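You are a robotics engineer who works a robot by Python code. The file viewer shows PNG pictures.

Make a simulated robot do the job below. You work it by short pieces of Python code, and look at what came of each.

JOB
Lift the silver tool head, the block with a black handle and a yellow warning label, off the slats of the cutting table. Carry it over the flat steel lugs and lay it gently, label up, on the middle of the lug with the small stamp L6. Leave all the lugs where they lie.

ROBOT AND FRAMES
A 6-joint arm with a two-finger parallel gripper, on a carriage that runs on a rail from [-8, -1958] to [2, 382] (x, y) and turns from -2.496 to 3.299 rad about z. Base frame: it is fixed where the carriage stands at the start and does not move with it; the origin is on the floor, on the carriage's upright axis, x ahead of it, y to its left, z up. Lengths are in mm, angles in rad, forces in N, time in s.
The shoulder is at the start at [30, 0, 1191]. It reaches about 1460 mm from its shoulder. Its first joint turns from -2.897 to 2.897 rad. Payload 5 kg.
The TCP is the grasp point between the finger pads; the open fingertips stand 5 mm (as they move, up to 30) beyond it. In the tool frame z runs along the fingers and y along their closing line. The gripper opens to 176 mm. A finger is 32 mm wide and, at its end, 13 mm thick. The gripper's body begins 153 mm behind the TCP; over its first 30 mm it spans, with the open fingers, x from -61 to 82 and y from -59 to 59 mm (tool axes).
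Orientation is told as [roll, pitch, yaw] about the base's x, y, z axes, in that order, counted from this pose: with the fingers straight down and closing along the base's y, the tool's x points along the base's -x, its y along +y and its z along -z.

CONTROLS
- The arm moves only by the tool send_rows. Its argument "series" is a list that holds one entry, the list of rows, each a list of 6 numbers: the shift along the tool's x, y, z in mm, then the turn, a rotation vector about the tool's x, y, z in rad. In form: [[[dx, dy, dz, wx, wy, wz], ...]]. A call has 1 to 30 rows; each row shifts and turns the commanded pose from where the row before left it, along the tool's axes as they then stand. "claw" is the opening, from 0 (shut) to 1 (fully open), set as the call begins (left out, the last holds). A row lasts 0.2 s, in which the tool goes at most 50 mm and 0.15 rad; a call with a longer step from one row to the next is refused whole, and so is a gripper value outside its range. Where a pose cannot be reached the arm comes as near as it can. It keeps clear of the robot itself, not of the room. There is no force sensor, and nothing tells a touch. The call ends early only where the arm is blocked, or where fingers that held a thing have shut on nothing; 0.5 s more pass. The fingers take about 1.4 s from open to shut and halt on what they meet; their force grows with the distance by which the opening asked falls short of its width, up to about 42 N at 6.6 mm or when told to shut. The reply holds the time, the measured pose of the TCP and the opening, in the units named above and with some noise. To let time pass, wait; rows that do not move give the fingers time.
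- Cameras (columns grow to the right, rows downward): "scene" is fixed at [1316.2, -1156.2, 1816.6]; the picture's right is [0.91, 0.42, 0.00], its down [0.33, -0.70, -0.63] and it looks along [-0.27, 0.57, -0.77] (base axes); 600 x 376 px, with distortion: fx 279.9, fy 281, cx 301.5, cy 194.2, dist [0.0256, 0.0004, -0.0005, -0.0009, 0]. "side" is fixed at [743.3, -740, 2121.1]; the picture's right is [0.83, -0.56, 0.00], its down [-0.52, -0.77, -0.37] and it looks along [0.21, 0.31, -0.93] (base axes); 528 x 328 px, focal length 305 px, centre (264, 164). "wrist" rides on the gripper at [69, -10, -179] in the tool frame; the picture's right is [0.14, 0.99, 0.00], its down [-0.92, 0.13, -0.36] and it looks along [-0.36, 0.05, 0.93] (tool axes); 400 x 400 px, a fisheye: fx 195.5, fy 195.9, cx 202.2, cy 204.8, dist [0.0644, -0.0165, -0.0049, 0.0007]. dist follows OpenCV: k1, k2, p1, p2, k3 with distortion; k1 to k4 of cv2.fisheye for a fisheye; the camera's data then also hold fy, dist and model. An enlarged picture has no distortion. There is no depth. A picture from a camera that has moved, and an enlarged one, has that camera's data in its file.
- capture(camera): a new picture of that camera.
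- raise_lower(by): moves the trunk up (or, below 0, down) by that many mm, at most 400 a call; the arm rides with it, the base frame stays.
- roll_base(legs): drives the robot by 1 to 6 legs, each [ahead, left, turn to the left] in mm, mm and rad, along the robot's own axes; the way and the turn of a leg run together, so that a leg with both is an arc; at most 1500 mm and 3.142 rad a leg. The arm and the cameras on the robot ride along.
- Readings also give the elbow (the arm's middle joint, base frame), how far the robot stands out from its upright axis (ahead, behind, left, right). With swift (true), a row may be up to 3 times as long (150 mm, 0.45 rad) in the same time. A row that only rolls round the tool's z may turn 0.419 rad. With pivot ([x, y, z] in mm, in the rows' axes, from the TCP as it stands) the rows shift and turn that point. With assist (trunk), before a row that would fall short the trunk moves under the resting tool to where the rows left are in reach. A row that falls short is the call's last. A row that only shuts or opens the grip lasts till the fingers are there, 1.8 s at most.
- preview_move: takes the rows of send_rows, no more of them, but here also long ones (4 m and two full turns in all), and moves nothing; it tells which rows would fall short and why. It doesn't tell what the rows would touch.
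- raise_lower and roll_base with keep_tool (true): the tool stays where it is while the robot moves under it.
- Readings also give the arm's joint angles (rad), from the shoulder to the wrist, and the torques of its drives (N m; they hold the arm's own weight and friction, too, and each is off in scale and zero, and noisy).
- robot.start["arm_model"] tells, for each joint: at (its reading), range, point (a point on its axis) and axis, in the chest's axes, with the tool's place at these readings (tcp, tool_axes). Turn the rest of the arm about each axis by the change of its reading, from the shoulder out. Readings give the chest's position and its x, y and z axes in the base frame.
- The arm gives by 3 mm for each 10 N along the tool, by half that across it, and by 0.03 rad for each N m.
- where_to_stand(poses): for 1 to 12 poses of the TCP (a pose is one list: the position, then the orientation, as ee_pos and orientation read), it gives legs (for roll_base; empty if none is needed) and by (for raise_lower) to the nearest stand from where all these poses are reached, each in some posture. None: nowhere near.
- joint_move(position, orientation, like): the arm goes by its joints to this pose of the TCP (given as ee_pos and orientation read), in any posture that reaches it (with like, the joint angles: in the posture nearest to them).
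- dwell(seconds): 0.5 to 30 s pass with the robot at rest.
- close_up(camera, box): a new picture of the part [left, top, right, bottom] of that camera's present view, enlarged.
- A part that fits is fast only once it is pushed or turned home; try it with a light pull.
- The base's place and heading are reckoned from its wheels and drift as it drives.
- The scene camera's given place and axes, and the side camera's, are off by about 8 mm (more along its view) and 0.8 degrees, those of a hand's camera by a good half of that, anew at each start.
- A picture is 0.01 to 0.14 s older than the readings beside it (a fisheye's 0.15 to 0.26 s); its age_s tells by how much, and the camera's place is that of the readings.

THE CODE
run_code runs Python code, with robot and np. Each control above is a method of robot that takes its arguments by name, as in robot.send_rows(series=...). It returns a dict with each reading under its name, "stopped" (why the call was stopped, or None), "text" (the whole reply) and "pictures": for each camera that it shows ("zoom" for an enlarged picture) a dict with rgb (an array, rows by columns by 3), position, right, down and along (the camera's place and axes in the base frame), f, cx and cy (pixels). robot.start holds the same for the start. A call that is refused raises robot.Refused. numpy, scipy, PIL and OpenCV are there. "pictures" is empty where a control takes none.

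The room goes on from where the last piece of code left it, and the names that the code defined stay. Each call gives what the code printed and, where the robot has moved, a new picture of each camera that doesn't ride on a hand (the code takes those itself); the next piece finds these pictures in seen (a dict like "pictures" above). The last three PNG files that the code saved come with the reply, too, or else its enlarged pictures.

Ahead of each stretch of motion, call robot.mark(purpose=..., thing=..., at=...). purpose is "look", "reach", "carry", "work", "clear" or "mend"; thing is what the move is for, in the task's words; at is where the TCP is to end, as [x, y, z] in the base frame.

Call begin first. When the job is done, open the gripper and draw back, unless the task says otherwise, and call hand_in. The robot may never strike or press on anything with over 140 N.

Request:
begin()

```text
The code runs in /workdir/runs/start0.
time_s: 0.0
ee_pos: [503.9, -368.9, 1150.1]
orientation: [0.0, -0.001, 0.001]
opening: 175.8
joint angles: [0.661, 0.318, 0.0, 2.068, 0.0, 0.756, -0.661]
joint torques: [5.51, -51.09, -1.53, -11.31, 0.7, 0.77, -0.63]
elbow: [223.4, -150.6, 1793.2]
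trunk travel left (down, up): [-158.0, 192.0]
robot x, y, heading: [0.3, -1.2, -0.005]
stands out: [577.0, 247.0, 612.0, 2189.0]
chest position: [0.3, 1.2, 1191.0]
chest axes: [[1.0, 0.0, 0.0], [0.0, 1.0, 0.0], [0.0, 0.0, 1.0]]
at 0 s; pictures: scene, side
```

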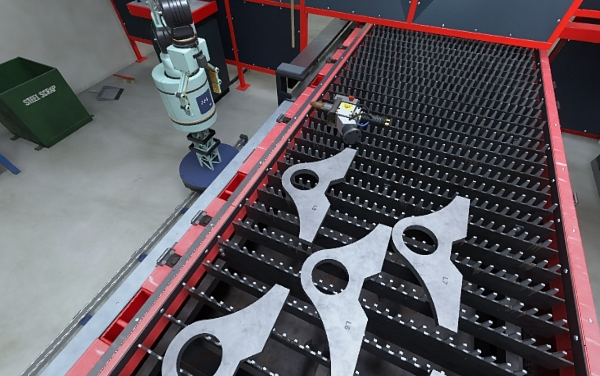

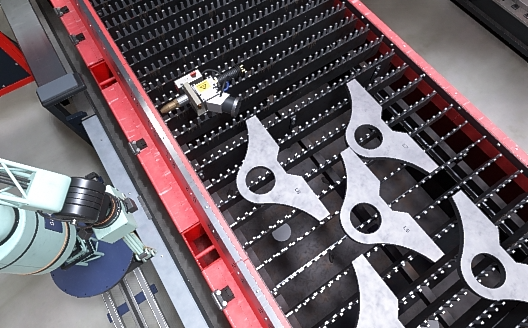

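```python
from PIL import Image
import cv2
print({k:v for k,v in robot.start.items() if k!='pictures'})
def save(p,name):
    Image.fromarray(np.asarray(p['rgb']).astype(np.uint8)).save(name)
def zoom(cam,box,name=None):
    r=robot.close_up(camera=cam,box=box)
    p=r['pictures']['zoom']
    if name: save(p,name)
    print(cam,box,p['rgb'].shape,{k:v for k,v in p.items() if k!='rgb'})
    return p
z1=zoom('scene',[300,75,400,165],'a.png')
z2=zoom('side',[155,50,255,135],'b.png')
z3=zoom('side',[220,70,528,328],'c.png')
```

```text
{'stopped': None, 'text': 'time_s: 0.0\nee_pos: [503.9, -368.9, 1150.1]\norientation: [0.0, -0.001, 0.001]\nopening: 175.8\njoint angles: [0.661, 0.318, 0.0, 2.068, 0.0, 0.756, -0.661]\njoint torques: [5.51, -51.09, -1.53, -11.31, 0.7, 0.77, -0.63]\nelbow: [223.4, -150.6, 1793.2]\ntrunk travel left (down, up): [-158.0, 192.0]\nrobot x, y, heading: [0.3, -1.2, -0.005]\nstands out: [577.0, 247.0, 612.0, 2189.0]\nchest position: [0.3, 1.2, 1191.0]\nchest axes: [[1.0, 0.0, 0.0], [0.0, 1.0, 0.0], [0.0, 0.0, 1.0]]', 'time_s': 0.0, 'ee_pos': [503.9, -368.9, 1150.1], 'orientation': [0.0, -0.001, 0.001], 'opening': 175.8, 'joint angles': [0.661, 0.318, 0.0, 2.068, 0.0, 0.756, -0.661], 'joint torques': [5.51, -51.09, -1.53, -11.31, 0.7, 0.77, -0.63], 'elbow': [223.4, -150.6, 1793.2], 'trunk travel left (down, up)': [-158.0, 192.0], 'robot x, y, heading': [0.3, -1.2, -0.005], 'stands out': [577.0, 247.0, 612.0, 2189.0], 'chest position': [0.3, 1.2, 1191.0], 'chest axes': [[1.0, 0.0, 0.0], [0.0, 1.0, 0.0], [0.0, 0.0, 1.0]], 'arm_model': {'at': [0.66131, 0.31817, 0.0, 2.06839, -0.00017, 0.75503, -0.66131], 'range': [[-2.86234, 2.86234], [-1.46608, 2.05949], [0.0, 0.0], [0.03491, 2.56563], [-2.86234, 2.86234], [-2.00713, 2.00713], [-3.00197, 3.00197]], 'point':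 [[30.0, 0.0, -178.0], [30.0, 0.0, 0.0], [78.1, -37.5, 185.1], [224.1, -151.1, 602.9], [331.4, -234.6, 524.1], [504.4, -369.2, 291.2], [504.4, -369.2, 221.2]], 'axis': [[0.0, 0.0, -1.0], [0.6141, 0.7892, 0.0], [0.0, 0.0, 0.0], [0.6141, 0.7892, 0.0], [0.5408, -0.4209, -0.7283], [0.6141, 0.7892, -0.0001], [-0.0001, 0.0, -1.0]], 'slides': [False, False, False, False, False, False, False], 'tcp': [504.4, -369.2, -41.8], 'tool_axes': [[-1.0, 0.0, 0.0001], [0.0, 1.0, 0.0], [-0.0001, 0.0, -1.0]]}}
scene [300, 75, 400, 165] (377, 600, 3) {'position': array([ 1316.2, -1156.2,  1816.6]), 'right': array([0.9076, 0.4198, 0.    ]), 'down': array([ 0.3251, -0.7029, -0.6327]), 'along': array([-0.2656,  0.5742, -0.7744]), 'f': 1183.2, 'cx': 95.4, 'cy': 499.1, 'age_s': 0.113}
side [155, 50, 255, 135] (328, 528, 3) {'position': array([ 743.3, -740. , 2121.1]), 'right': array([ 0.8261, -0.5636,  0.    ]), 'down': array([-0.5236, -0.7674, -0.3701]), 'along': array([ 0.2086,  0.3058, -0.929 ]), 'f': 1176.2, 'cx': 491.7, 'cy': 439.9, 'age_s': 0.112}
side [220, 70, 528, 328] (328, 528, 3) {'position': array([ 743.3, -740. , 2121.1]), 'right': array([ 0.8261, -0.5636,  0.    ]), 'down': array([-0.5236, -0.7674, -0.3701]), 'along': array([ 0.2086,  0.3058, -0.929 ]), 'f': 387.5, 'cx': 192.4, 'cy': 119.5, 'age_s': 0.112}
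at 0 s; pictures: a.png, b.png, c.png
```

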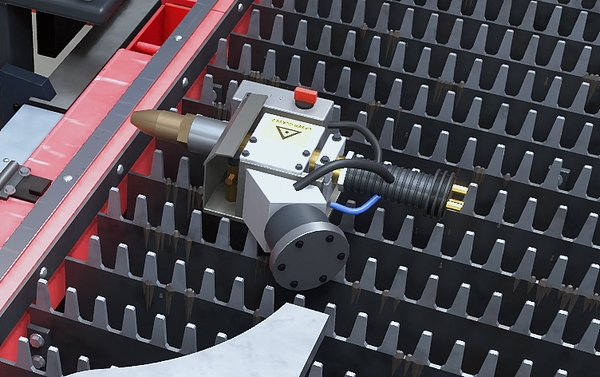

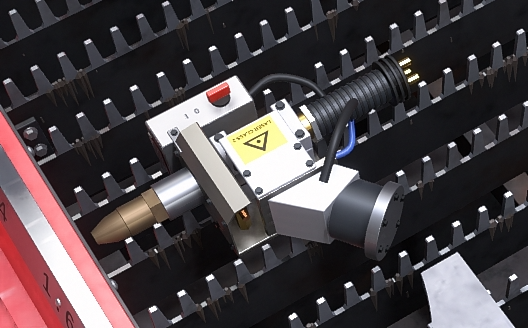

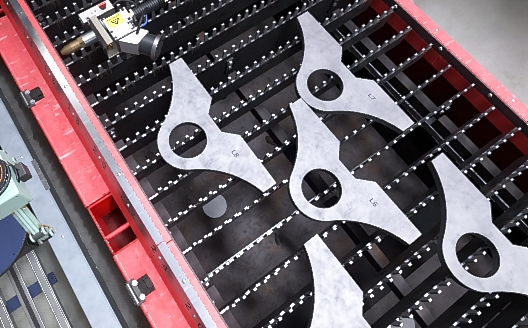

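```python
zs=[zoom('side',[385,213,430,248]),zoom('side',[275,172,320,207]),zoom('side',[383,128,428,163]),zoom('scene',[325,305,375,345])]
im=np.zeros((328*2,528*2,3),np.uint8)
for i,p in enumerate(zs):
    im[(i//2)*328:(i//2+1)*328,(i%2)*528:(i%2+1)*528]=cv2.resize(p['rgb'],(528,328))
Image.fromarray(im).save('a.png')
zl1=zoom('side',[320,140,460,270],'b.png')
zl2=zoom('scene',[280,215,410,376],'c.png')
```

```text
side [385, 213, 430, 248] (328, 528, 3) {'position': array([ 743.3, -740. , 2121.1]), 'right': array([ 0.8261, -0.5636,  0.    ]), 'down': array([-0.5236, -0.7674, -0.3701]), 'along': array([ 0.2086,  0.3058, -0.929 ]), 'f': 2856.6, 'cx': -1080.8, 'cy': -459.2, 'age_s': 0.112}
side [275, 172, 320, 207] (328, 528, 3) {'position': array([ 743.3, -740. , 2121.1]), 'right': array([ 0.8261, -0.5636,  0.    ]), 'down': array([-0.5236, -0.7674, -0.3701]), 'along': array([ 0.2086,  0.3058, -0.929 ]), 'f': 2856.6, 'cx': -49.9, 'cy': -75.0, 'age_s': 0.112}
side [383, 128, 428, 163] (328, 528, 3) {'position': array([ 743.3, -740. , 2121.1]), 'right': array([ 0.8261, -0.5636,  0.    ]), 'down': array([-0.5236, -0.7674, -0.3701]), 'along': array([ 0.2086,  0.3058, -0.929 ]), 'f': 2856.6, 'cx': -1062.1, 'cy': 337.4, 'age_s': 0.112}
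scene [325, 305, 375, 345] (377, 600, 3) {'position': array([ 1316.2, -1156.2,  1816.6]), 'right': array([0.9076, 0.4198, 0.    ]), 'down': array([ 0.3251, -0.7029, -0.6327]), 'along': array([-0.2656,  0.5742, -0.7744]), 'f': 2677.4, 'cx': -162.1, 'cy': -1051.1, 'age_s': 0.113}
side [320, 140, 460, 270] (328, 528, 3) {'position': array([ 743.3, -740. , 2121.1]), 'right': array([ 0.8261, -0.5636,  0.    ]), 'down': array([-0.5236, -0.7674, -0.3701]), 'along': array([ 0.2086,  0.3058, -0.929 ]), 'f': 769.1, 'cx': -53.9, 'cy': 60.6, 'age_s': 0.112}
scene [280, 215, 410, 376] (377, 600, 3) {'position': array([ 1316.2, -1156.2,  1816.6]), 'right': array([0.9076, 0.4198, 0.    ]), 'down': array([ 0.3251, -0.7029, -0.6327]), 'along': array([-0.2656,  0.5742, -0.7744]), 'f': 664.5, 'cx': 197.1, 'cy': -49.2, 'age_s': 0.113}
at 0 s; pictures: a.png, b.png, c.png
```

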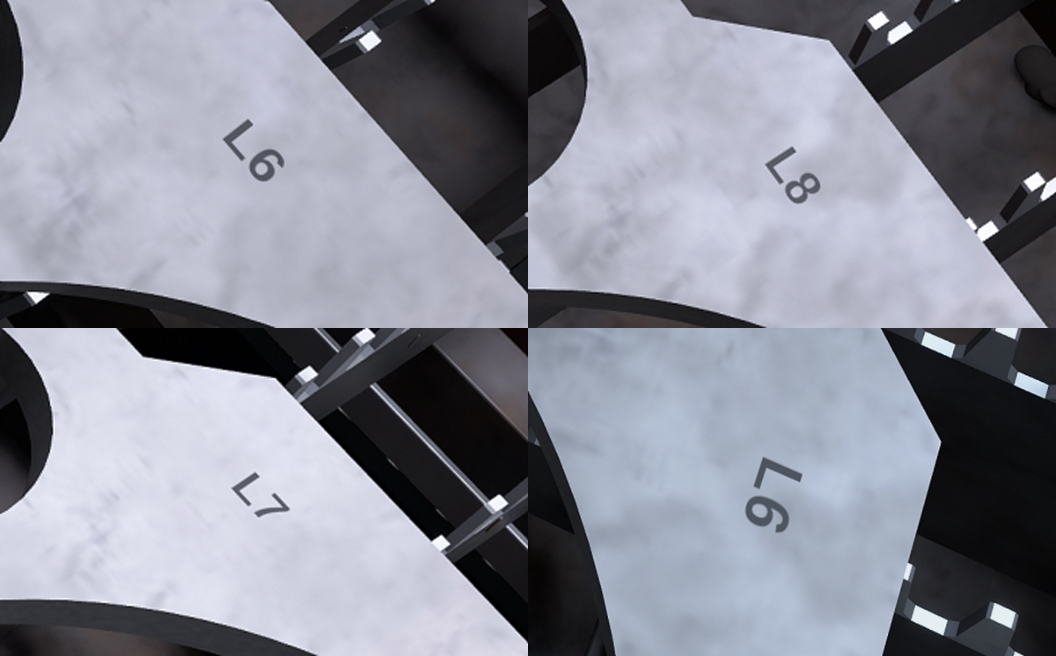

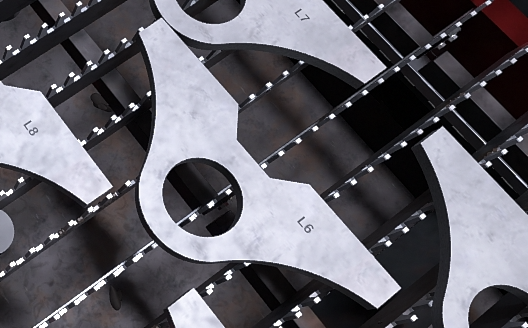

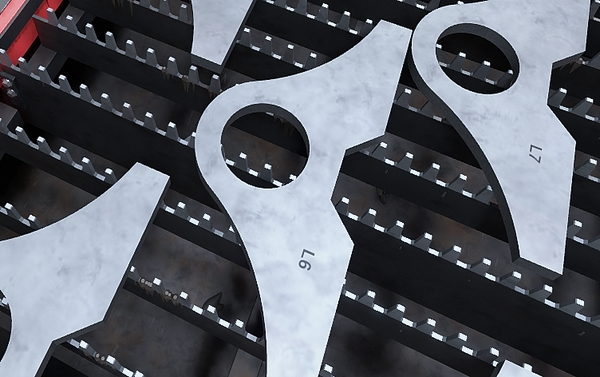

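```python
def ray(p,u,v):
    d=np.array(p['along'])+np.array(p['right'])*(u-p['cx'])/p['f']+np.array(p['down'])*(v-p['cy'])/p['f']
    return np.array(p['position'],float),d/np.linalg.norm(d)
def tri(*obs):
    A=np.zeros((3,3));b=np.zeros(3);rs=[]
    for p,u,v in obs:
        o,d=ray(p,u,v);M=np.eye(3)-np.outer(d,d);A+=M;b+=M@o;rs.append((o,M))
    x=np.linalg.solve(A,b)
    return x.round(1),[round(float(np.linalg.norm(M@(x-o))),1) for o,M in rs]
def onz(p,u,v,z):
    o,d=ray(p,u,v);return (o+d*(z-o[2])/d[2])
def proj(p,X):
    d=np.array(X,float)-p['position'];z=d@p['along']
    return np.array([p['cx']+p['f']*(d@p['right'])/z,p['cy']+p['f']*(d@p['down'])/z]).T
def big(p,name,s=2,grid=50):
    im=cv2.resize(np.asarray(p['rgb']).astype(np.uint8),None,fx=s,fy=s,interpolation=cv2.INTER_CUBIC)
    Image.fromarray(im).save(name)
big(z1,'a.png');big(z2,'b.png')
for n,a,b in [('tipA1',(140,31),(381,20)),('tipA2',(164,18),(412,30)),('c1',(238,106),(385,134)),('c2',(237,139),(346,150)),('c3',(270,177),(331,199)),('c4',(310,183),(354,244)),('L6',(305,225),(306,260))]:
    print(n,tri((zl1,*a),(zl2,*b)))
for n,a,b in [('nozzle',(93,237),(132,118)),('label',(257,141),(288,133)),('disc',(390,221),(309,256)),('switch',(218,93),(306,96)),('pins',(412,70),(462,198)),('L8c',(458,252),(328,315))]:
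    print(n,tri((z2,*a),(z1,*b)))
```

```text
tipA1 (array([1335.4, -477.2,  888. ]), [3.3, 3.3])
tipA2 (array([1384.7, -481.9,  895. ]), [5.3, 5.3])
c1 (array([1389. , -673.9,  886.1]), [8.7, 8.7])
c2 (array([1346.5, -717.9,  883.7]), [5.5, 5.5])
c3 (array([1347.6, -795.7,  884.4]), [6.3, 6.3])
c4 (array([1393.5, -839.9,  885.8]), [5.9, 5.9])
L6 (array([1341.9, -884.7,  880.4]), [6.7, 6.7])
nozzle (array([769.6, 144.1, 905. ]), [0.4, 0.4])
label (array([991.2, 115.9, 958.7]), [2.3, 2.3])
disc (array([1076.7,  -35.2,  905.2]), [2.1, 2.1])
switch (array([986.5, 200.2, 961.5]), [2.1, 2.1])
pins (array([1215.7,  128.3,  920.7]), [4.1, 4.1])
L8c (array([1125.7, -108.5,  889.6]), [2.7, 2.7])
at 0 s; pictures: a.png, b.png
```

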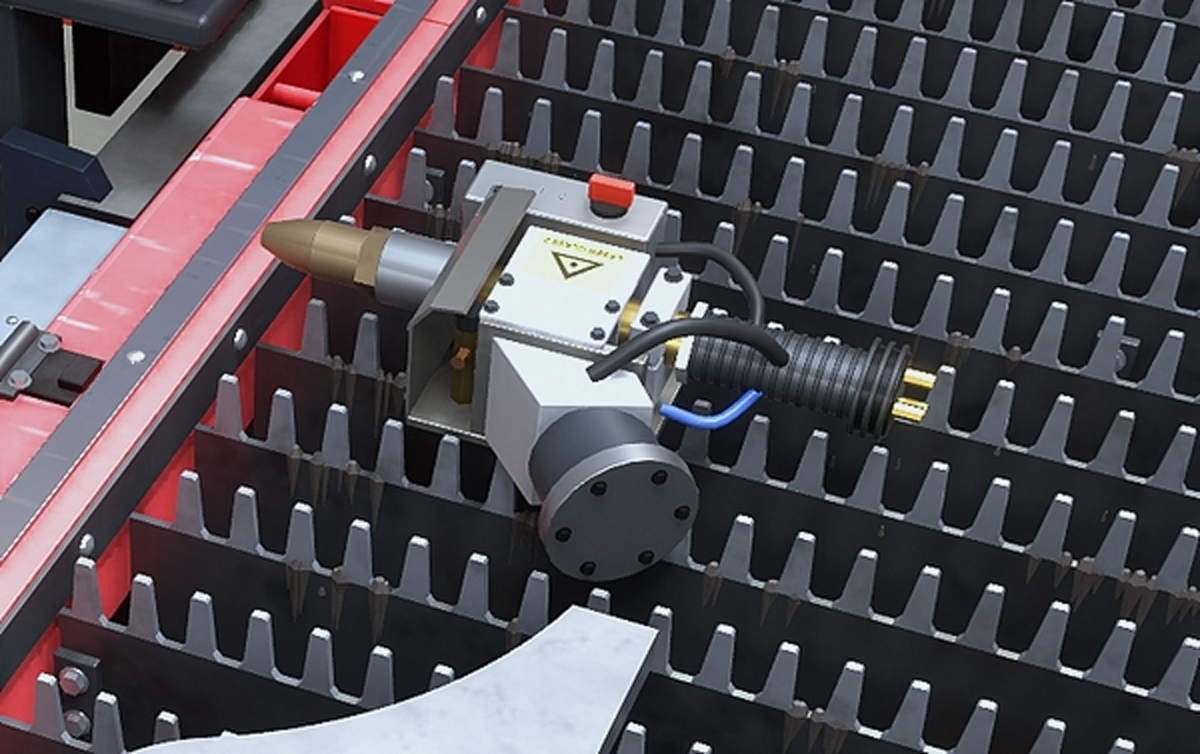

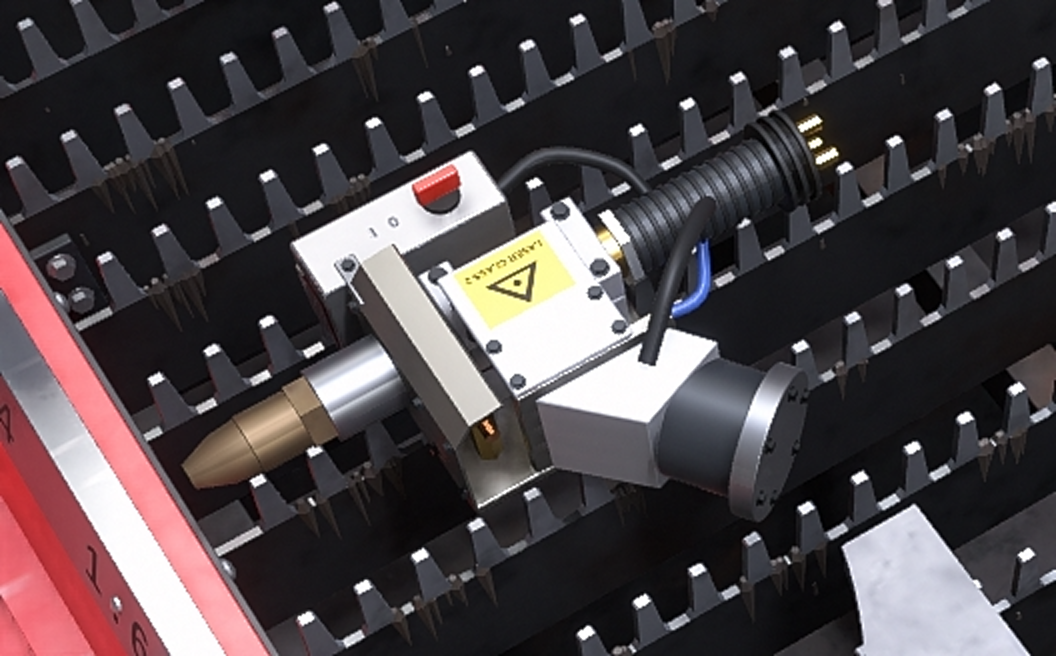

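```python
w0=robot.capture(camera='wrist')['pictures']['wrist']
print({k:v for k,v in w0.items() if k!='rgb'})
big(w0,'a.png')
z3=zoom('scene',[322,88,382,148]);big(z3,'b.png')
z4=zoom('side',[170,64,245,119]);big(z4,'c.png')
```

```text
{'position': array([ 434.1, -379.3, 1328. ]), 'right': array([-1.396e-01,  9.902e-01,  4.000e-04]), 'down': array([0.9222, 0.1298, 0.3641]), 'along': array([ 0.3606,  0.0512, -0.9313]), 'f': 195.5, 'cx': 202.2, 'cy': 204.8, 'fy': 195.9, 'dist': array([ 0.0644, -0.0165, -0.0049,  0.0007]), 'model': 'fisheye', 'age_s': 0.184}
scene [322, 88, 382, 148] (377, 600, 3) {'position': array([ 1316.2, -1156.2,  1816.6]), 'right': array([0.9076, 0.4198, 0.    ]), 'down': array([ 0.3251, -0.7029, -0.6327]), 'along': array([-0.2656,  0.5742, -0.7744]), 'f': 1773.9, 'cx': -19.6, 'cy': 667.3, 'age_s': 0.113}
side [170, 64, 245, 119] (328, 528, 3) {'position': array([ 743.3, -740. , 2121.1]), 'right': array([ 0.8261, -0.5636,  0.    ]), 'down': array([-0.5236, -0.7674, -0.3701]), 'along': array([ 0.2086,  0.3058, -0.929 ]), 'f': 1817.8, 'cx': 600.9, 'cy': 596.4, 'age_s': 0.112}
at 0 s; pictures: a.png, b.png, c.png
```

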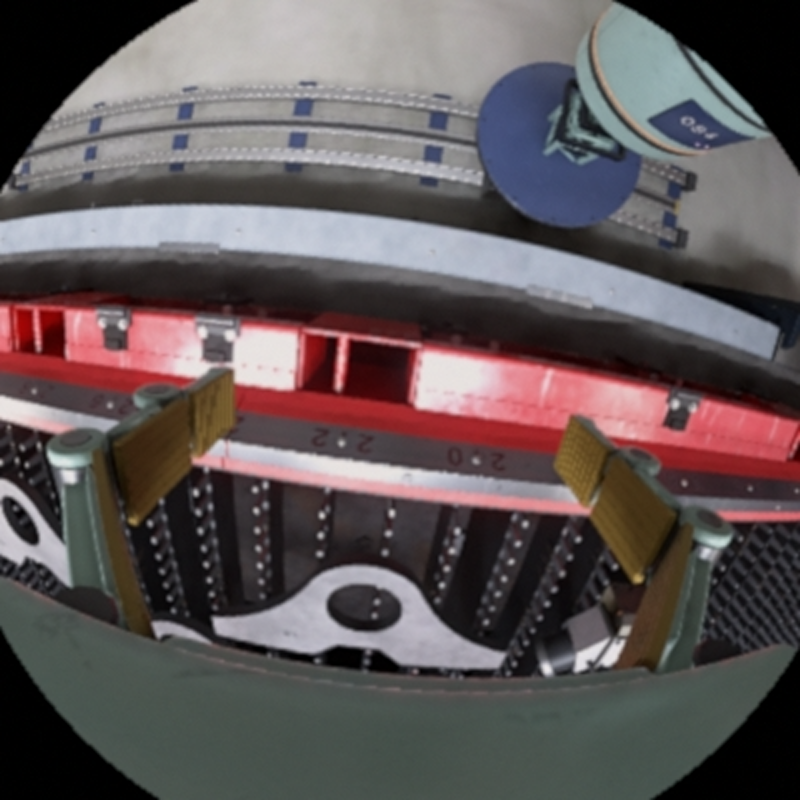

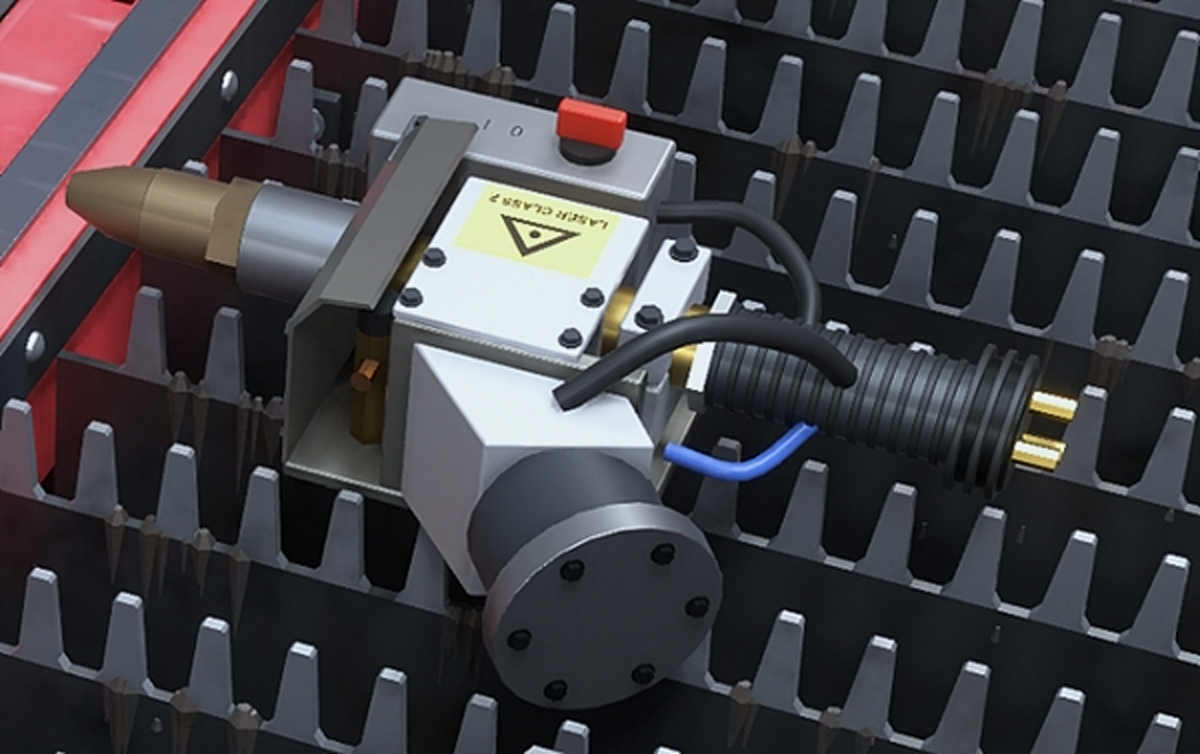

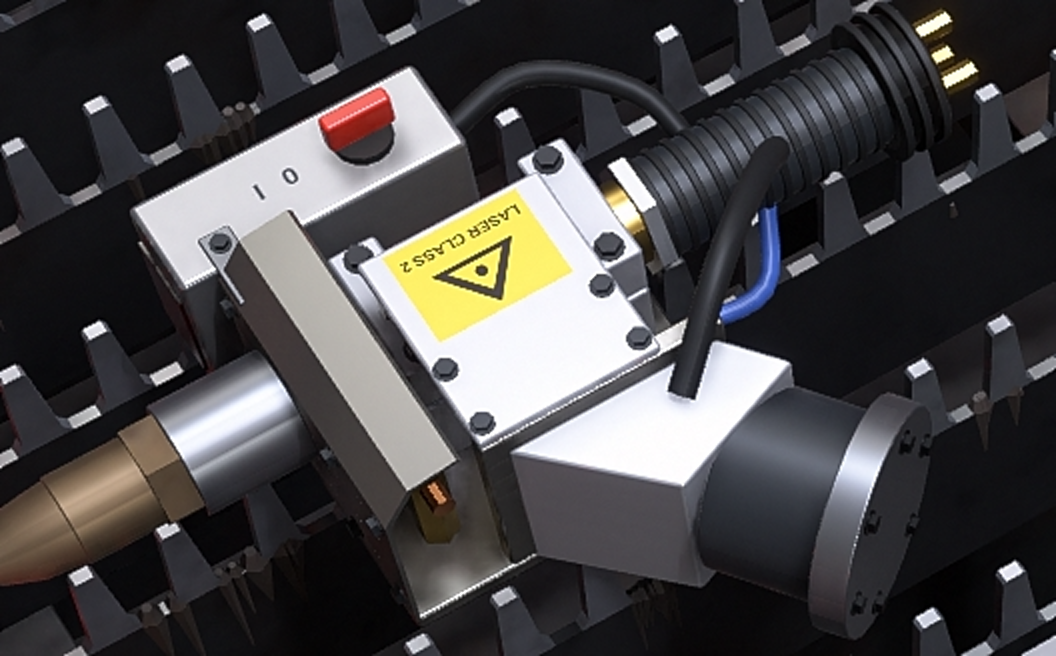

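```python
F={'label':((482,271),(535,234)),
'b1':((445,369),(434,257)),'b2':((482,422),(411,297)),'b3':((601,285),(592,297)),'b4':((638,338),(570,338)),
'cb1':((547,157),(684,248)),'cb2':((608,244),(649,315)),
'sw_far_left':((132,210),(405,79)),'sw_far_right':((414,66),(674,142)),'sw_near_right':((464,140),(647,196)),'sw_near_left':((184,289),(372,131)),
'w1':((514,452),(415,345)),'w2':((683,485),(486,445)),'w3':((789,361),(652,448)),'w4':((716,341),(629,398)),'w2b':((700,587),(470,594)),
'base_corner':((420,616),(287,466)),'sh1':((456,461),(374,307)),'sh2':((291,211),(477,125)),'sh3':((408,489),(322,297)),
'hose0':((683,394),(563,400)),'hose1':((778,146),(850,381)),'pin':((975,68),(1062,458)),'pin2':((950,48),(1075,408))}
for n,(a,b) in F.items():
    print(n,tri((z4,a[0]/2,a[1]/2),(z3,b[0]/2,b[1]/2)))
zg=zoom('side',[80,175,180,285]);big(zg,'a.png')
for y in(-88,88): print(proj(zg,[503.9,-368.9+y,1145])*2)
zw=zoom('wrist',[90,240,330,350]);big(zw,'b.png')
z8=zoom('side',[225,105,340,230]);big(z8,'c.png')
```

```text
label (array([991.3, 109.9, 963.8]), [2.1, 2.1])
b1 (array([957.9,  81.1, 961.1]), [1.9, 1.9])
b2 (array([957.9,  54.5, 958.5]), [1.8, 1.8])
b3 (array([1026.2,   80.4,  961.7]), [2.2, 2.2])
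b4 (array([1026.1,   53.7,  959. ]), [2.2, 2.2])
cb1 (array([1044. ,  157.4,  943. ]), [2.2, 2.2])
cb2 (array([1043.9,  111.8,  938.5]), [2.3, 2.3])
sw_far_left (array([895.4, 220.5, 950. ]), [1.2, 1.2])
sw_far_right (array([1019.8,  216.2,  953.7]), [1.7, 1.7])
sw_near_right (array([1019.9,  178.5,  948.9]), [2.4, 2.4])
sw_near_left (array([895.2, 179. , 947.5]), [1.6, 1.6])
w1 (array([964.2,  47.2, 941.9]), [1.6, 1.6])
w2 (array([1011.2,    2. ,  937. ]), [2.2, 2.2])
w3 (array([1073.2,   24.9,  939.5]), [2.0, 2.0])
w4 (array([1054.9,   47.6,  942.3]), [3.0, 3.0])
w2b (array([1010.8,    8.5,  856.1]), [3.0, 3.0])
base_corner (array([910. ,  58.5, 856.6]), [1.4, 1.4])
sh1 (array([943.1,  50.7, 951.3]), [2.6, 2.6])
sh2 (array([943.7, 172.5, 966.7]), [1.7, 1.7])
sh3 (array([921.4,  49.5, 951.1]), [1.7, 1.7])
hose0 (array([1031.5,   33.3,  943.7]), [3.0, 3.0])
hose1 (array([1129. ,  126.1,  921.9]), [2.5, 2.5])
pin (array([1219.9,  120.9,  914. ]), [4.2, 4.2])
pin2 (array([1215.4,  128.3,  929. ]), [8.9, 8.9])
side [80, 175, 180, 285] (328, 528, 3) {'position': array([ 743.3, -740. , 2121.1]), 'right': array([ 0.8261, -0.5636,  0.    ]), 'down': array([-0.5236, -0.7674, -0.3701]), 'along': array([ 0.2086,  0.3058, -0.929 ]), 'f': 908.9, 'cx': 663.6, 'cy': -32.8, 'age_s': 0.112}
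[638.70945936 453.39005726]
[495.05551729 179.18733932]
wrist [90, 240, 330, 350] (400, 400, 3) {'position': array([ 434.1, -379.3, 1328. ]), 'right': array([-1.396e-01,  9.902e-01,  4.000e-04]), 'down': array([0.9222, 0.1298, 0.3641]), 'along': array([ 0.3606,  0.0512, -0.9313]), 'f': 235.6, 'cx': 182.4, 'cy': 55.2, 'age_s': 0.184}
side [225, 105, 340, 230] (328, 528, 3) {'position': array([ 743.3, -740. , 2121.1]), 'right': array([ 0.8261, -0.5636,  0.    ]), 'down': array([-0.5236, -0.7674, -0.3701]), 'along': array([ 0.2086,  0.3058, -0.929 ]), 'f': 799.8, 'cx': 215.5, 'cy': 154.8, 'age_s': 0.112}
at 0 s; pictures: a.png, b.png, c.png
```

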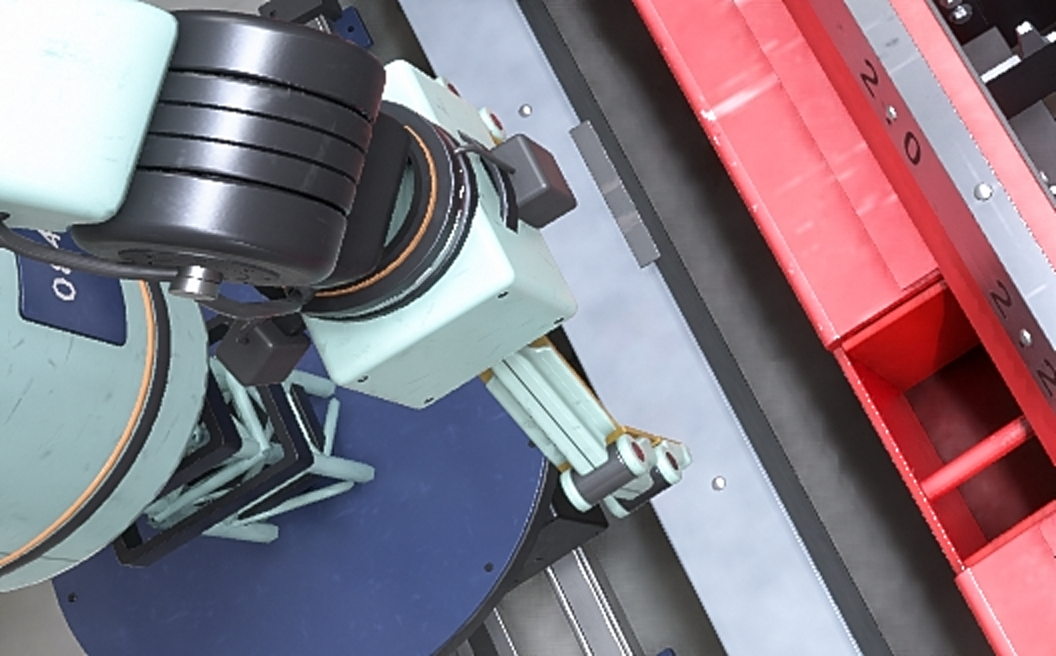

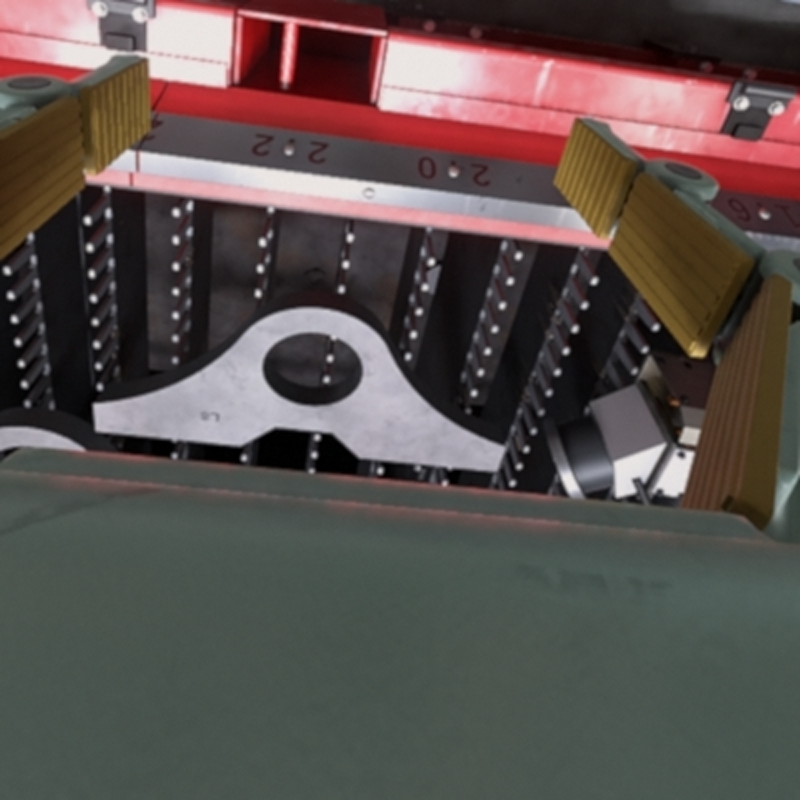

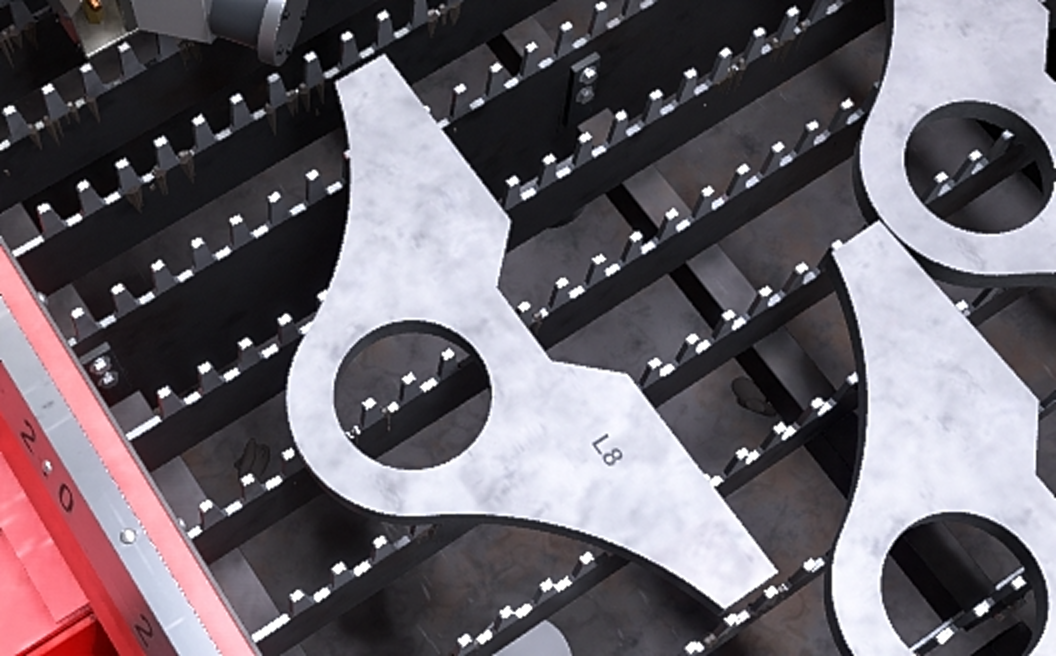

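```python
from scipy.spatial.transform import Rotation as Rot
R0=np.diag([-1.,1,-1])
def Rof(o): return Rot.from_euler('xyz',o).as_matrix()@R0
def oof(R): return Rot.from_matrix(R@R0.T).as_euler('xyz')
def onplane(p,u,v,P,n):
    o,d=ray(p,u,v);return o+d*((np.array(P)-o)@n)/(d@n)
P0=np.array(robot.start['ee_pos']);Rs=Rof(robot.start['orientation'])
for s,pts in[(1,[(578,120),(553,180),(610,237),(637,165)]),(-1,[(147,57),(152,135),(88,175),(80,92)])]:
    for u,v in pts:
        X=onplane(zw,u/2,v/2,P0+Rs[:,1]*88*s,Rs[:,1]);print(s,(Rs.T@(X-P0)).round(1))
print('side x=16')
for u,v in [(645,175),(752,258),(600,125),(683,174),(718,185),(800,265),(775,280),(30,85),(118,57)]:
    X=onplane(zw,u/2,v/2,P0+Rs[:,0]*17,Rs[:,0]);print((u,v),(Rs.T@(X-P0)).round(1))
za=zoom('side',[192,72,236,112]);big(za,'a.png')
zb=zoom('scene',[335,95,380,135]);big(zb,'b.png')
# top-down map of the lugs
zt=zoom('side',[300,70,470,280])
xs=np.arange(1050,1700,0.75);ys=np.arange(-400,-1100,-0.75)
X,Y=np.meshgrid(xs,ys);P=np.stack([X,Y,np.full_like(X,885)],-1).reshape(-1,3)
uv=proj(zt,P).reshape(X.shape+(2,)).astype(np.float32)
im=cv2.remap(zt['rgb'],uv[...,0],uv[...,1],cv2.INTER_CUBIC)
for x in range(1100,1700,100):
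    u=int((x-1050)/.75);cv2.line(im,(u,0),(u,im.shape[0]),(0,255,0),1);cv2.putText(im,str(x),(u+2,15),0,.5,(255,255,0))
for y in range(-500,-1100,-100):
    v=int((-400-y)/.75);cv2.line(im,(0,v),(im.shape[1],v),(0,255,0),1);cv2.putText(im,str(y),(2,v-2),0,.5,(255,255,0))
Image.fromarray(im).save('c.png')
```

```text
1 [ 7.7 88.   3.2]
1 [-23.5  88.    7.5]
1 [-18.   88.  -41.5]
1 [ 10.   88.  -40.9]
-1 [ 10.8 -88.    1.3]
-1 [-24.1 -88.    4. ]
-1 [-16.3 -88.  -44.5]
-1 [ 12.4 -88.  -45. ]
side x=16
(645, 175) [ 17.   75.4 -63.1]
(752, 258) [ 17.   78.7 -97.5]
(600, 125) [ 17.   80.2 -26.2]
(683, 174) [ 17.   89.  -59.1]
(718, 185) [ 17.   96.2 -63.5]
(800, 265) [ 17.   88.9 -98. ]
(775, 280) [  17.    78.1 -104.2]
(30, 85) [ 17.  -95.3 -55.4]
(118, 57) [ 17.  -87.8 -21.7]
side [192, 72, 236, 112] (328, 528, 3) {'position': array([ 743.3, -740. , 2121.1]), 'right': array([ 0.8261, -0.5636,  0.    ]), 'down': array([-0.5236, -0.7674, -0.3701]), 'along': array([ 0.2086,  0.3058, -0.929 ]), 'f': 2499.5, 'cx': 674.0, 'cy': 754.4, 'age_s': 0.112}
scene [335, 95, 380, 135] (377, 600, 3) {'position': array([ 1316.2, -1156.2,  1816.6]), 'right': array([0.9076, 0.4198, 0.    ]), 'down': array([ 0.3251, -0.7029, -0.6327]), 'along': array([-0.2656,  0.5742, -0.7744]), 'f': 2655.4, 'cx': -230.2, 'cy': 934.0, 'age_s': 0.113}
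side [300, 70, 470, 280] (328, 528, 3) {'position': array([ 743.3, -740. , 2121.1]), 'right': array([ 0.8261, -0.5636,  0.    ]), 'down': array([-0.5236, -0.7674, -0.3701]), 'along': array([ 0.2086,  0.3058, -0.929 ]), 'f': 476.1, 'cx': 115.7, 'cy': 146.8, 'age_s': 0.112}
at 0 s; pictures: a.png, b.png, c.png
```

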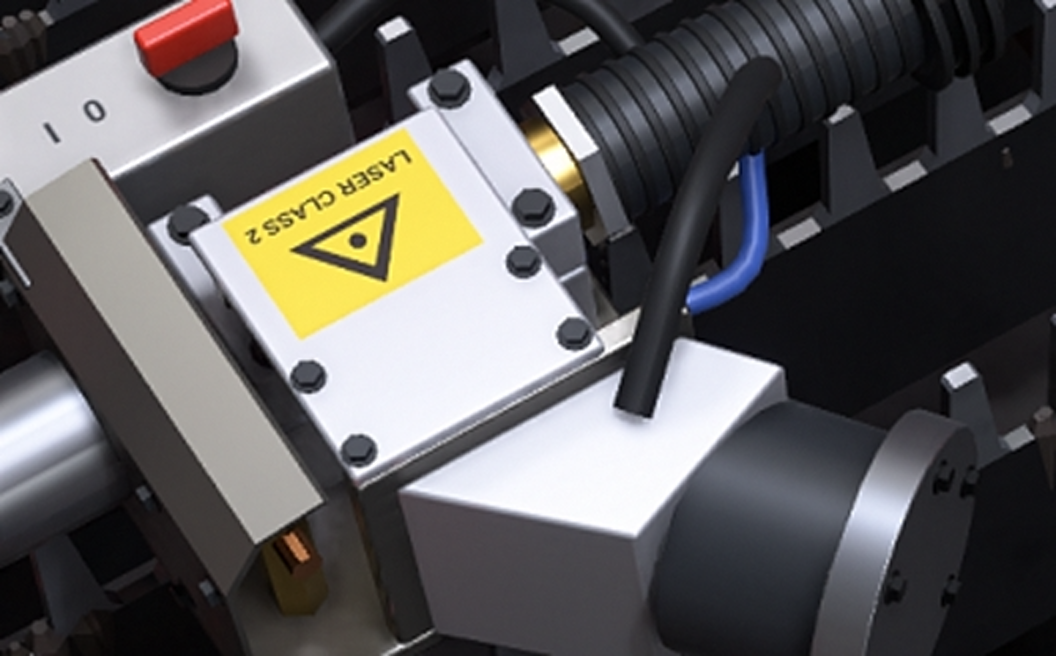

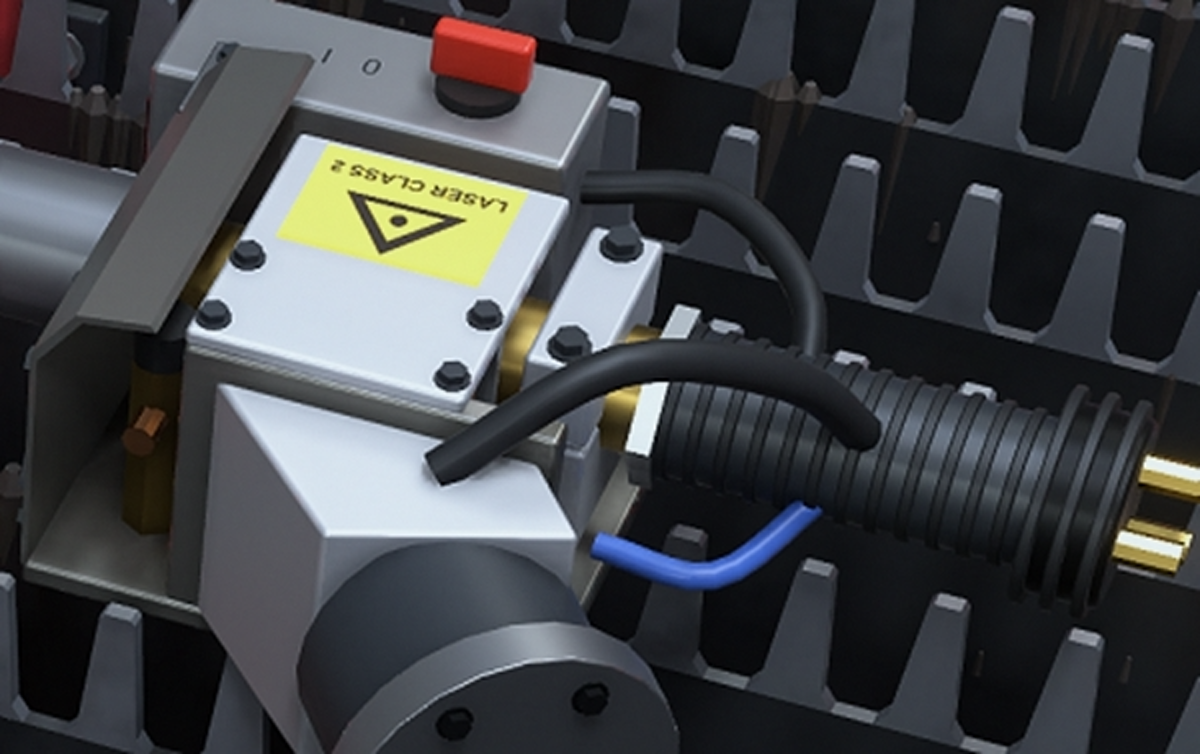

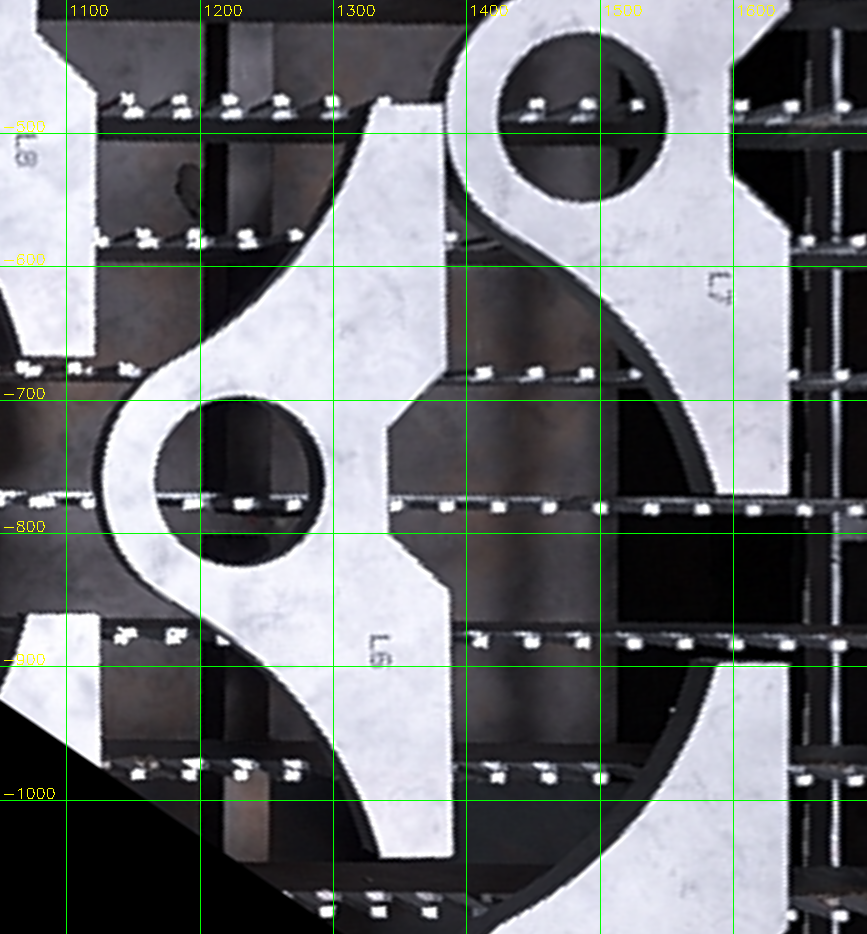

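```python
z8s=zoom('scene',[270,140,375,250]);big(z8s,'a.png')
zw8=zoom('wrist',[120,270,290,345]);big(zw8,'b.png',3)
zr=zoom('scene',[120,140,290,340]);big(zr,'c.png')
from scipy.interpolate import splprep,splev
def curve(pts,n=200):
    t,_=splprep(np.array(pts,float).T/2,s=0,k=2);return np.array(splev(np.linspace(0,1,n),t)).T
hA=curve([(635,410),(657,325),(684,240),(712,165),(740,105),(765,70)])
hB=curve([(435,468),(500,422),(580,378),(680,358),(790,376),(865,432)],14)
for b in hB:
    best=min((tri((za,*a),(zb,*b)) for a in hA),key=lambda r:abs(r[1][0]))
    print(b.round()*2,best)
```

```text
scene [270, 140, 375, 250] (377, 600, 3) {'position': array([ 1316.2, -1156.2,  1816.6]), 'right': array([0.9076, 0.4198, 0.    ]), 'down': array([ 0.3251, -0.7029, -0.6327]), 'along': array([-0.2656,  0.5742, -0.7744]), 'f': 962.9, 'cx': 227.7, 'cy': 185.6, 'age_s': 0.113}
wrist [120, 270, 290, 345] (400, 400, 3) {'position': array([ 434.1, -379.3, 1328. ]), 'right': array([-1.396e-01,  9.902e-01,  4.000e-04]), 'down': array([0.9222, 0.1298, 0.3641]), 'along': array([ 0.3606,  0.0512, -0.9313]), 'f': 366.7, 'cx': 192.2, 'cy': -28.7, 'age_s': 0.184}
scene [120, 140, 290, 340] (377, 600, 3) {'position': array([ 1316.2, -1156.2,  1816.6]), 'right': array([0.9076, 0.4198, 0.    ]), 'down': array([ 0.3251, -0.7029, -0.6327]), 'along': array([-0.2656,  0.5742, -0.7744]), 'f': 531.7, 'cx': 480.9, 'cy': 102.3, 'age_s': 0.113}
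[436. 468.] (array([1032.2,   32.9,  946.4]), [0.0, 0.0])
[464. 446.] (array([1038.4,   36.9,  952.7]), [0.0, 0.0])
[494. 426.] (array([1044.7,   40.9,  958.6]), [0.0, 0.0])
[526. 406.] (array([1051.3,   45. ,  964.2]), [0.0, 0.0])
[558. 388.] (array([1058.1,   49.3,  969.2]), [0.0, 0.0])
[592. 374.] (array([1065.2,   54.5,  972.2]), [0.1, 0.1])
[628. 364.] (array([1073.1,   60.7,  973.7]), [0.1, 0.1])
[664. 358.] (array([1081.1,   67.7,  973.1]), [0.0, 0.0])
[702. 358.] (array([1089.4,   75.4,  971.1]), [0.1, 0.1])
[738. 362.] (array([1097.9,   83.5,  967.3]), [0.1, 0.1])
[774. 370.] (array([1106.5,   91.3,  962.1]), [0.0, 0.0])
[808. 384.] (array([1114.7,   99.6,  954.6]), [0.1, 0.1])
[838. 406.] (array([1121.3,  110.3,  942.2]), [1.3, 1.3])
[864. 432.] (array([1127.4,  122.8,  926.4]), [2.5, 2.5])
at 0 s; pictures: a.png, b.png, c.png
```

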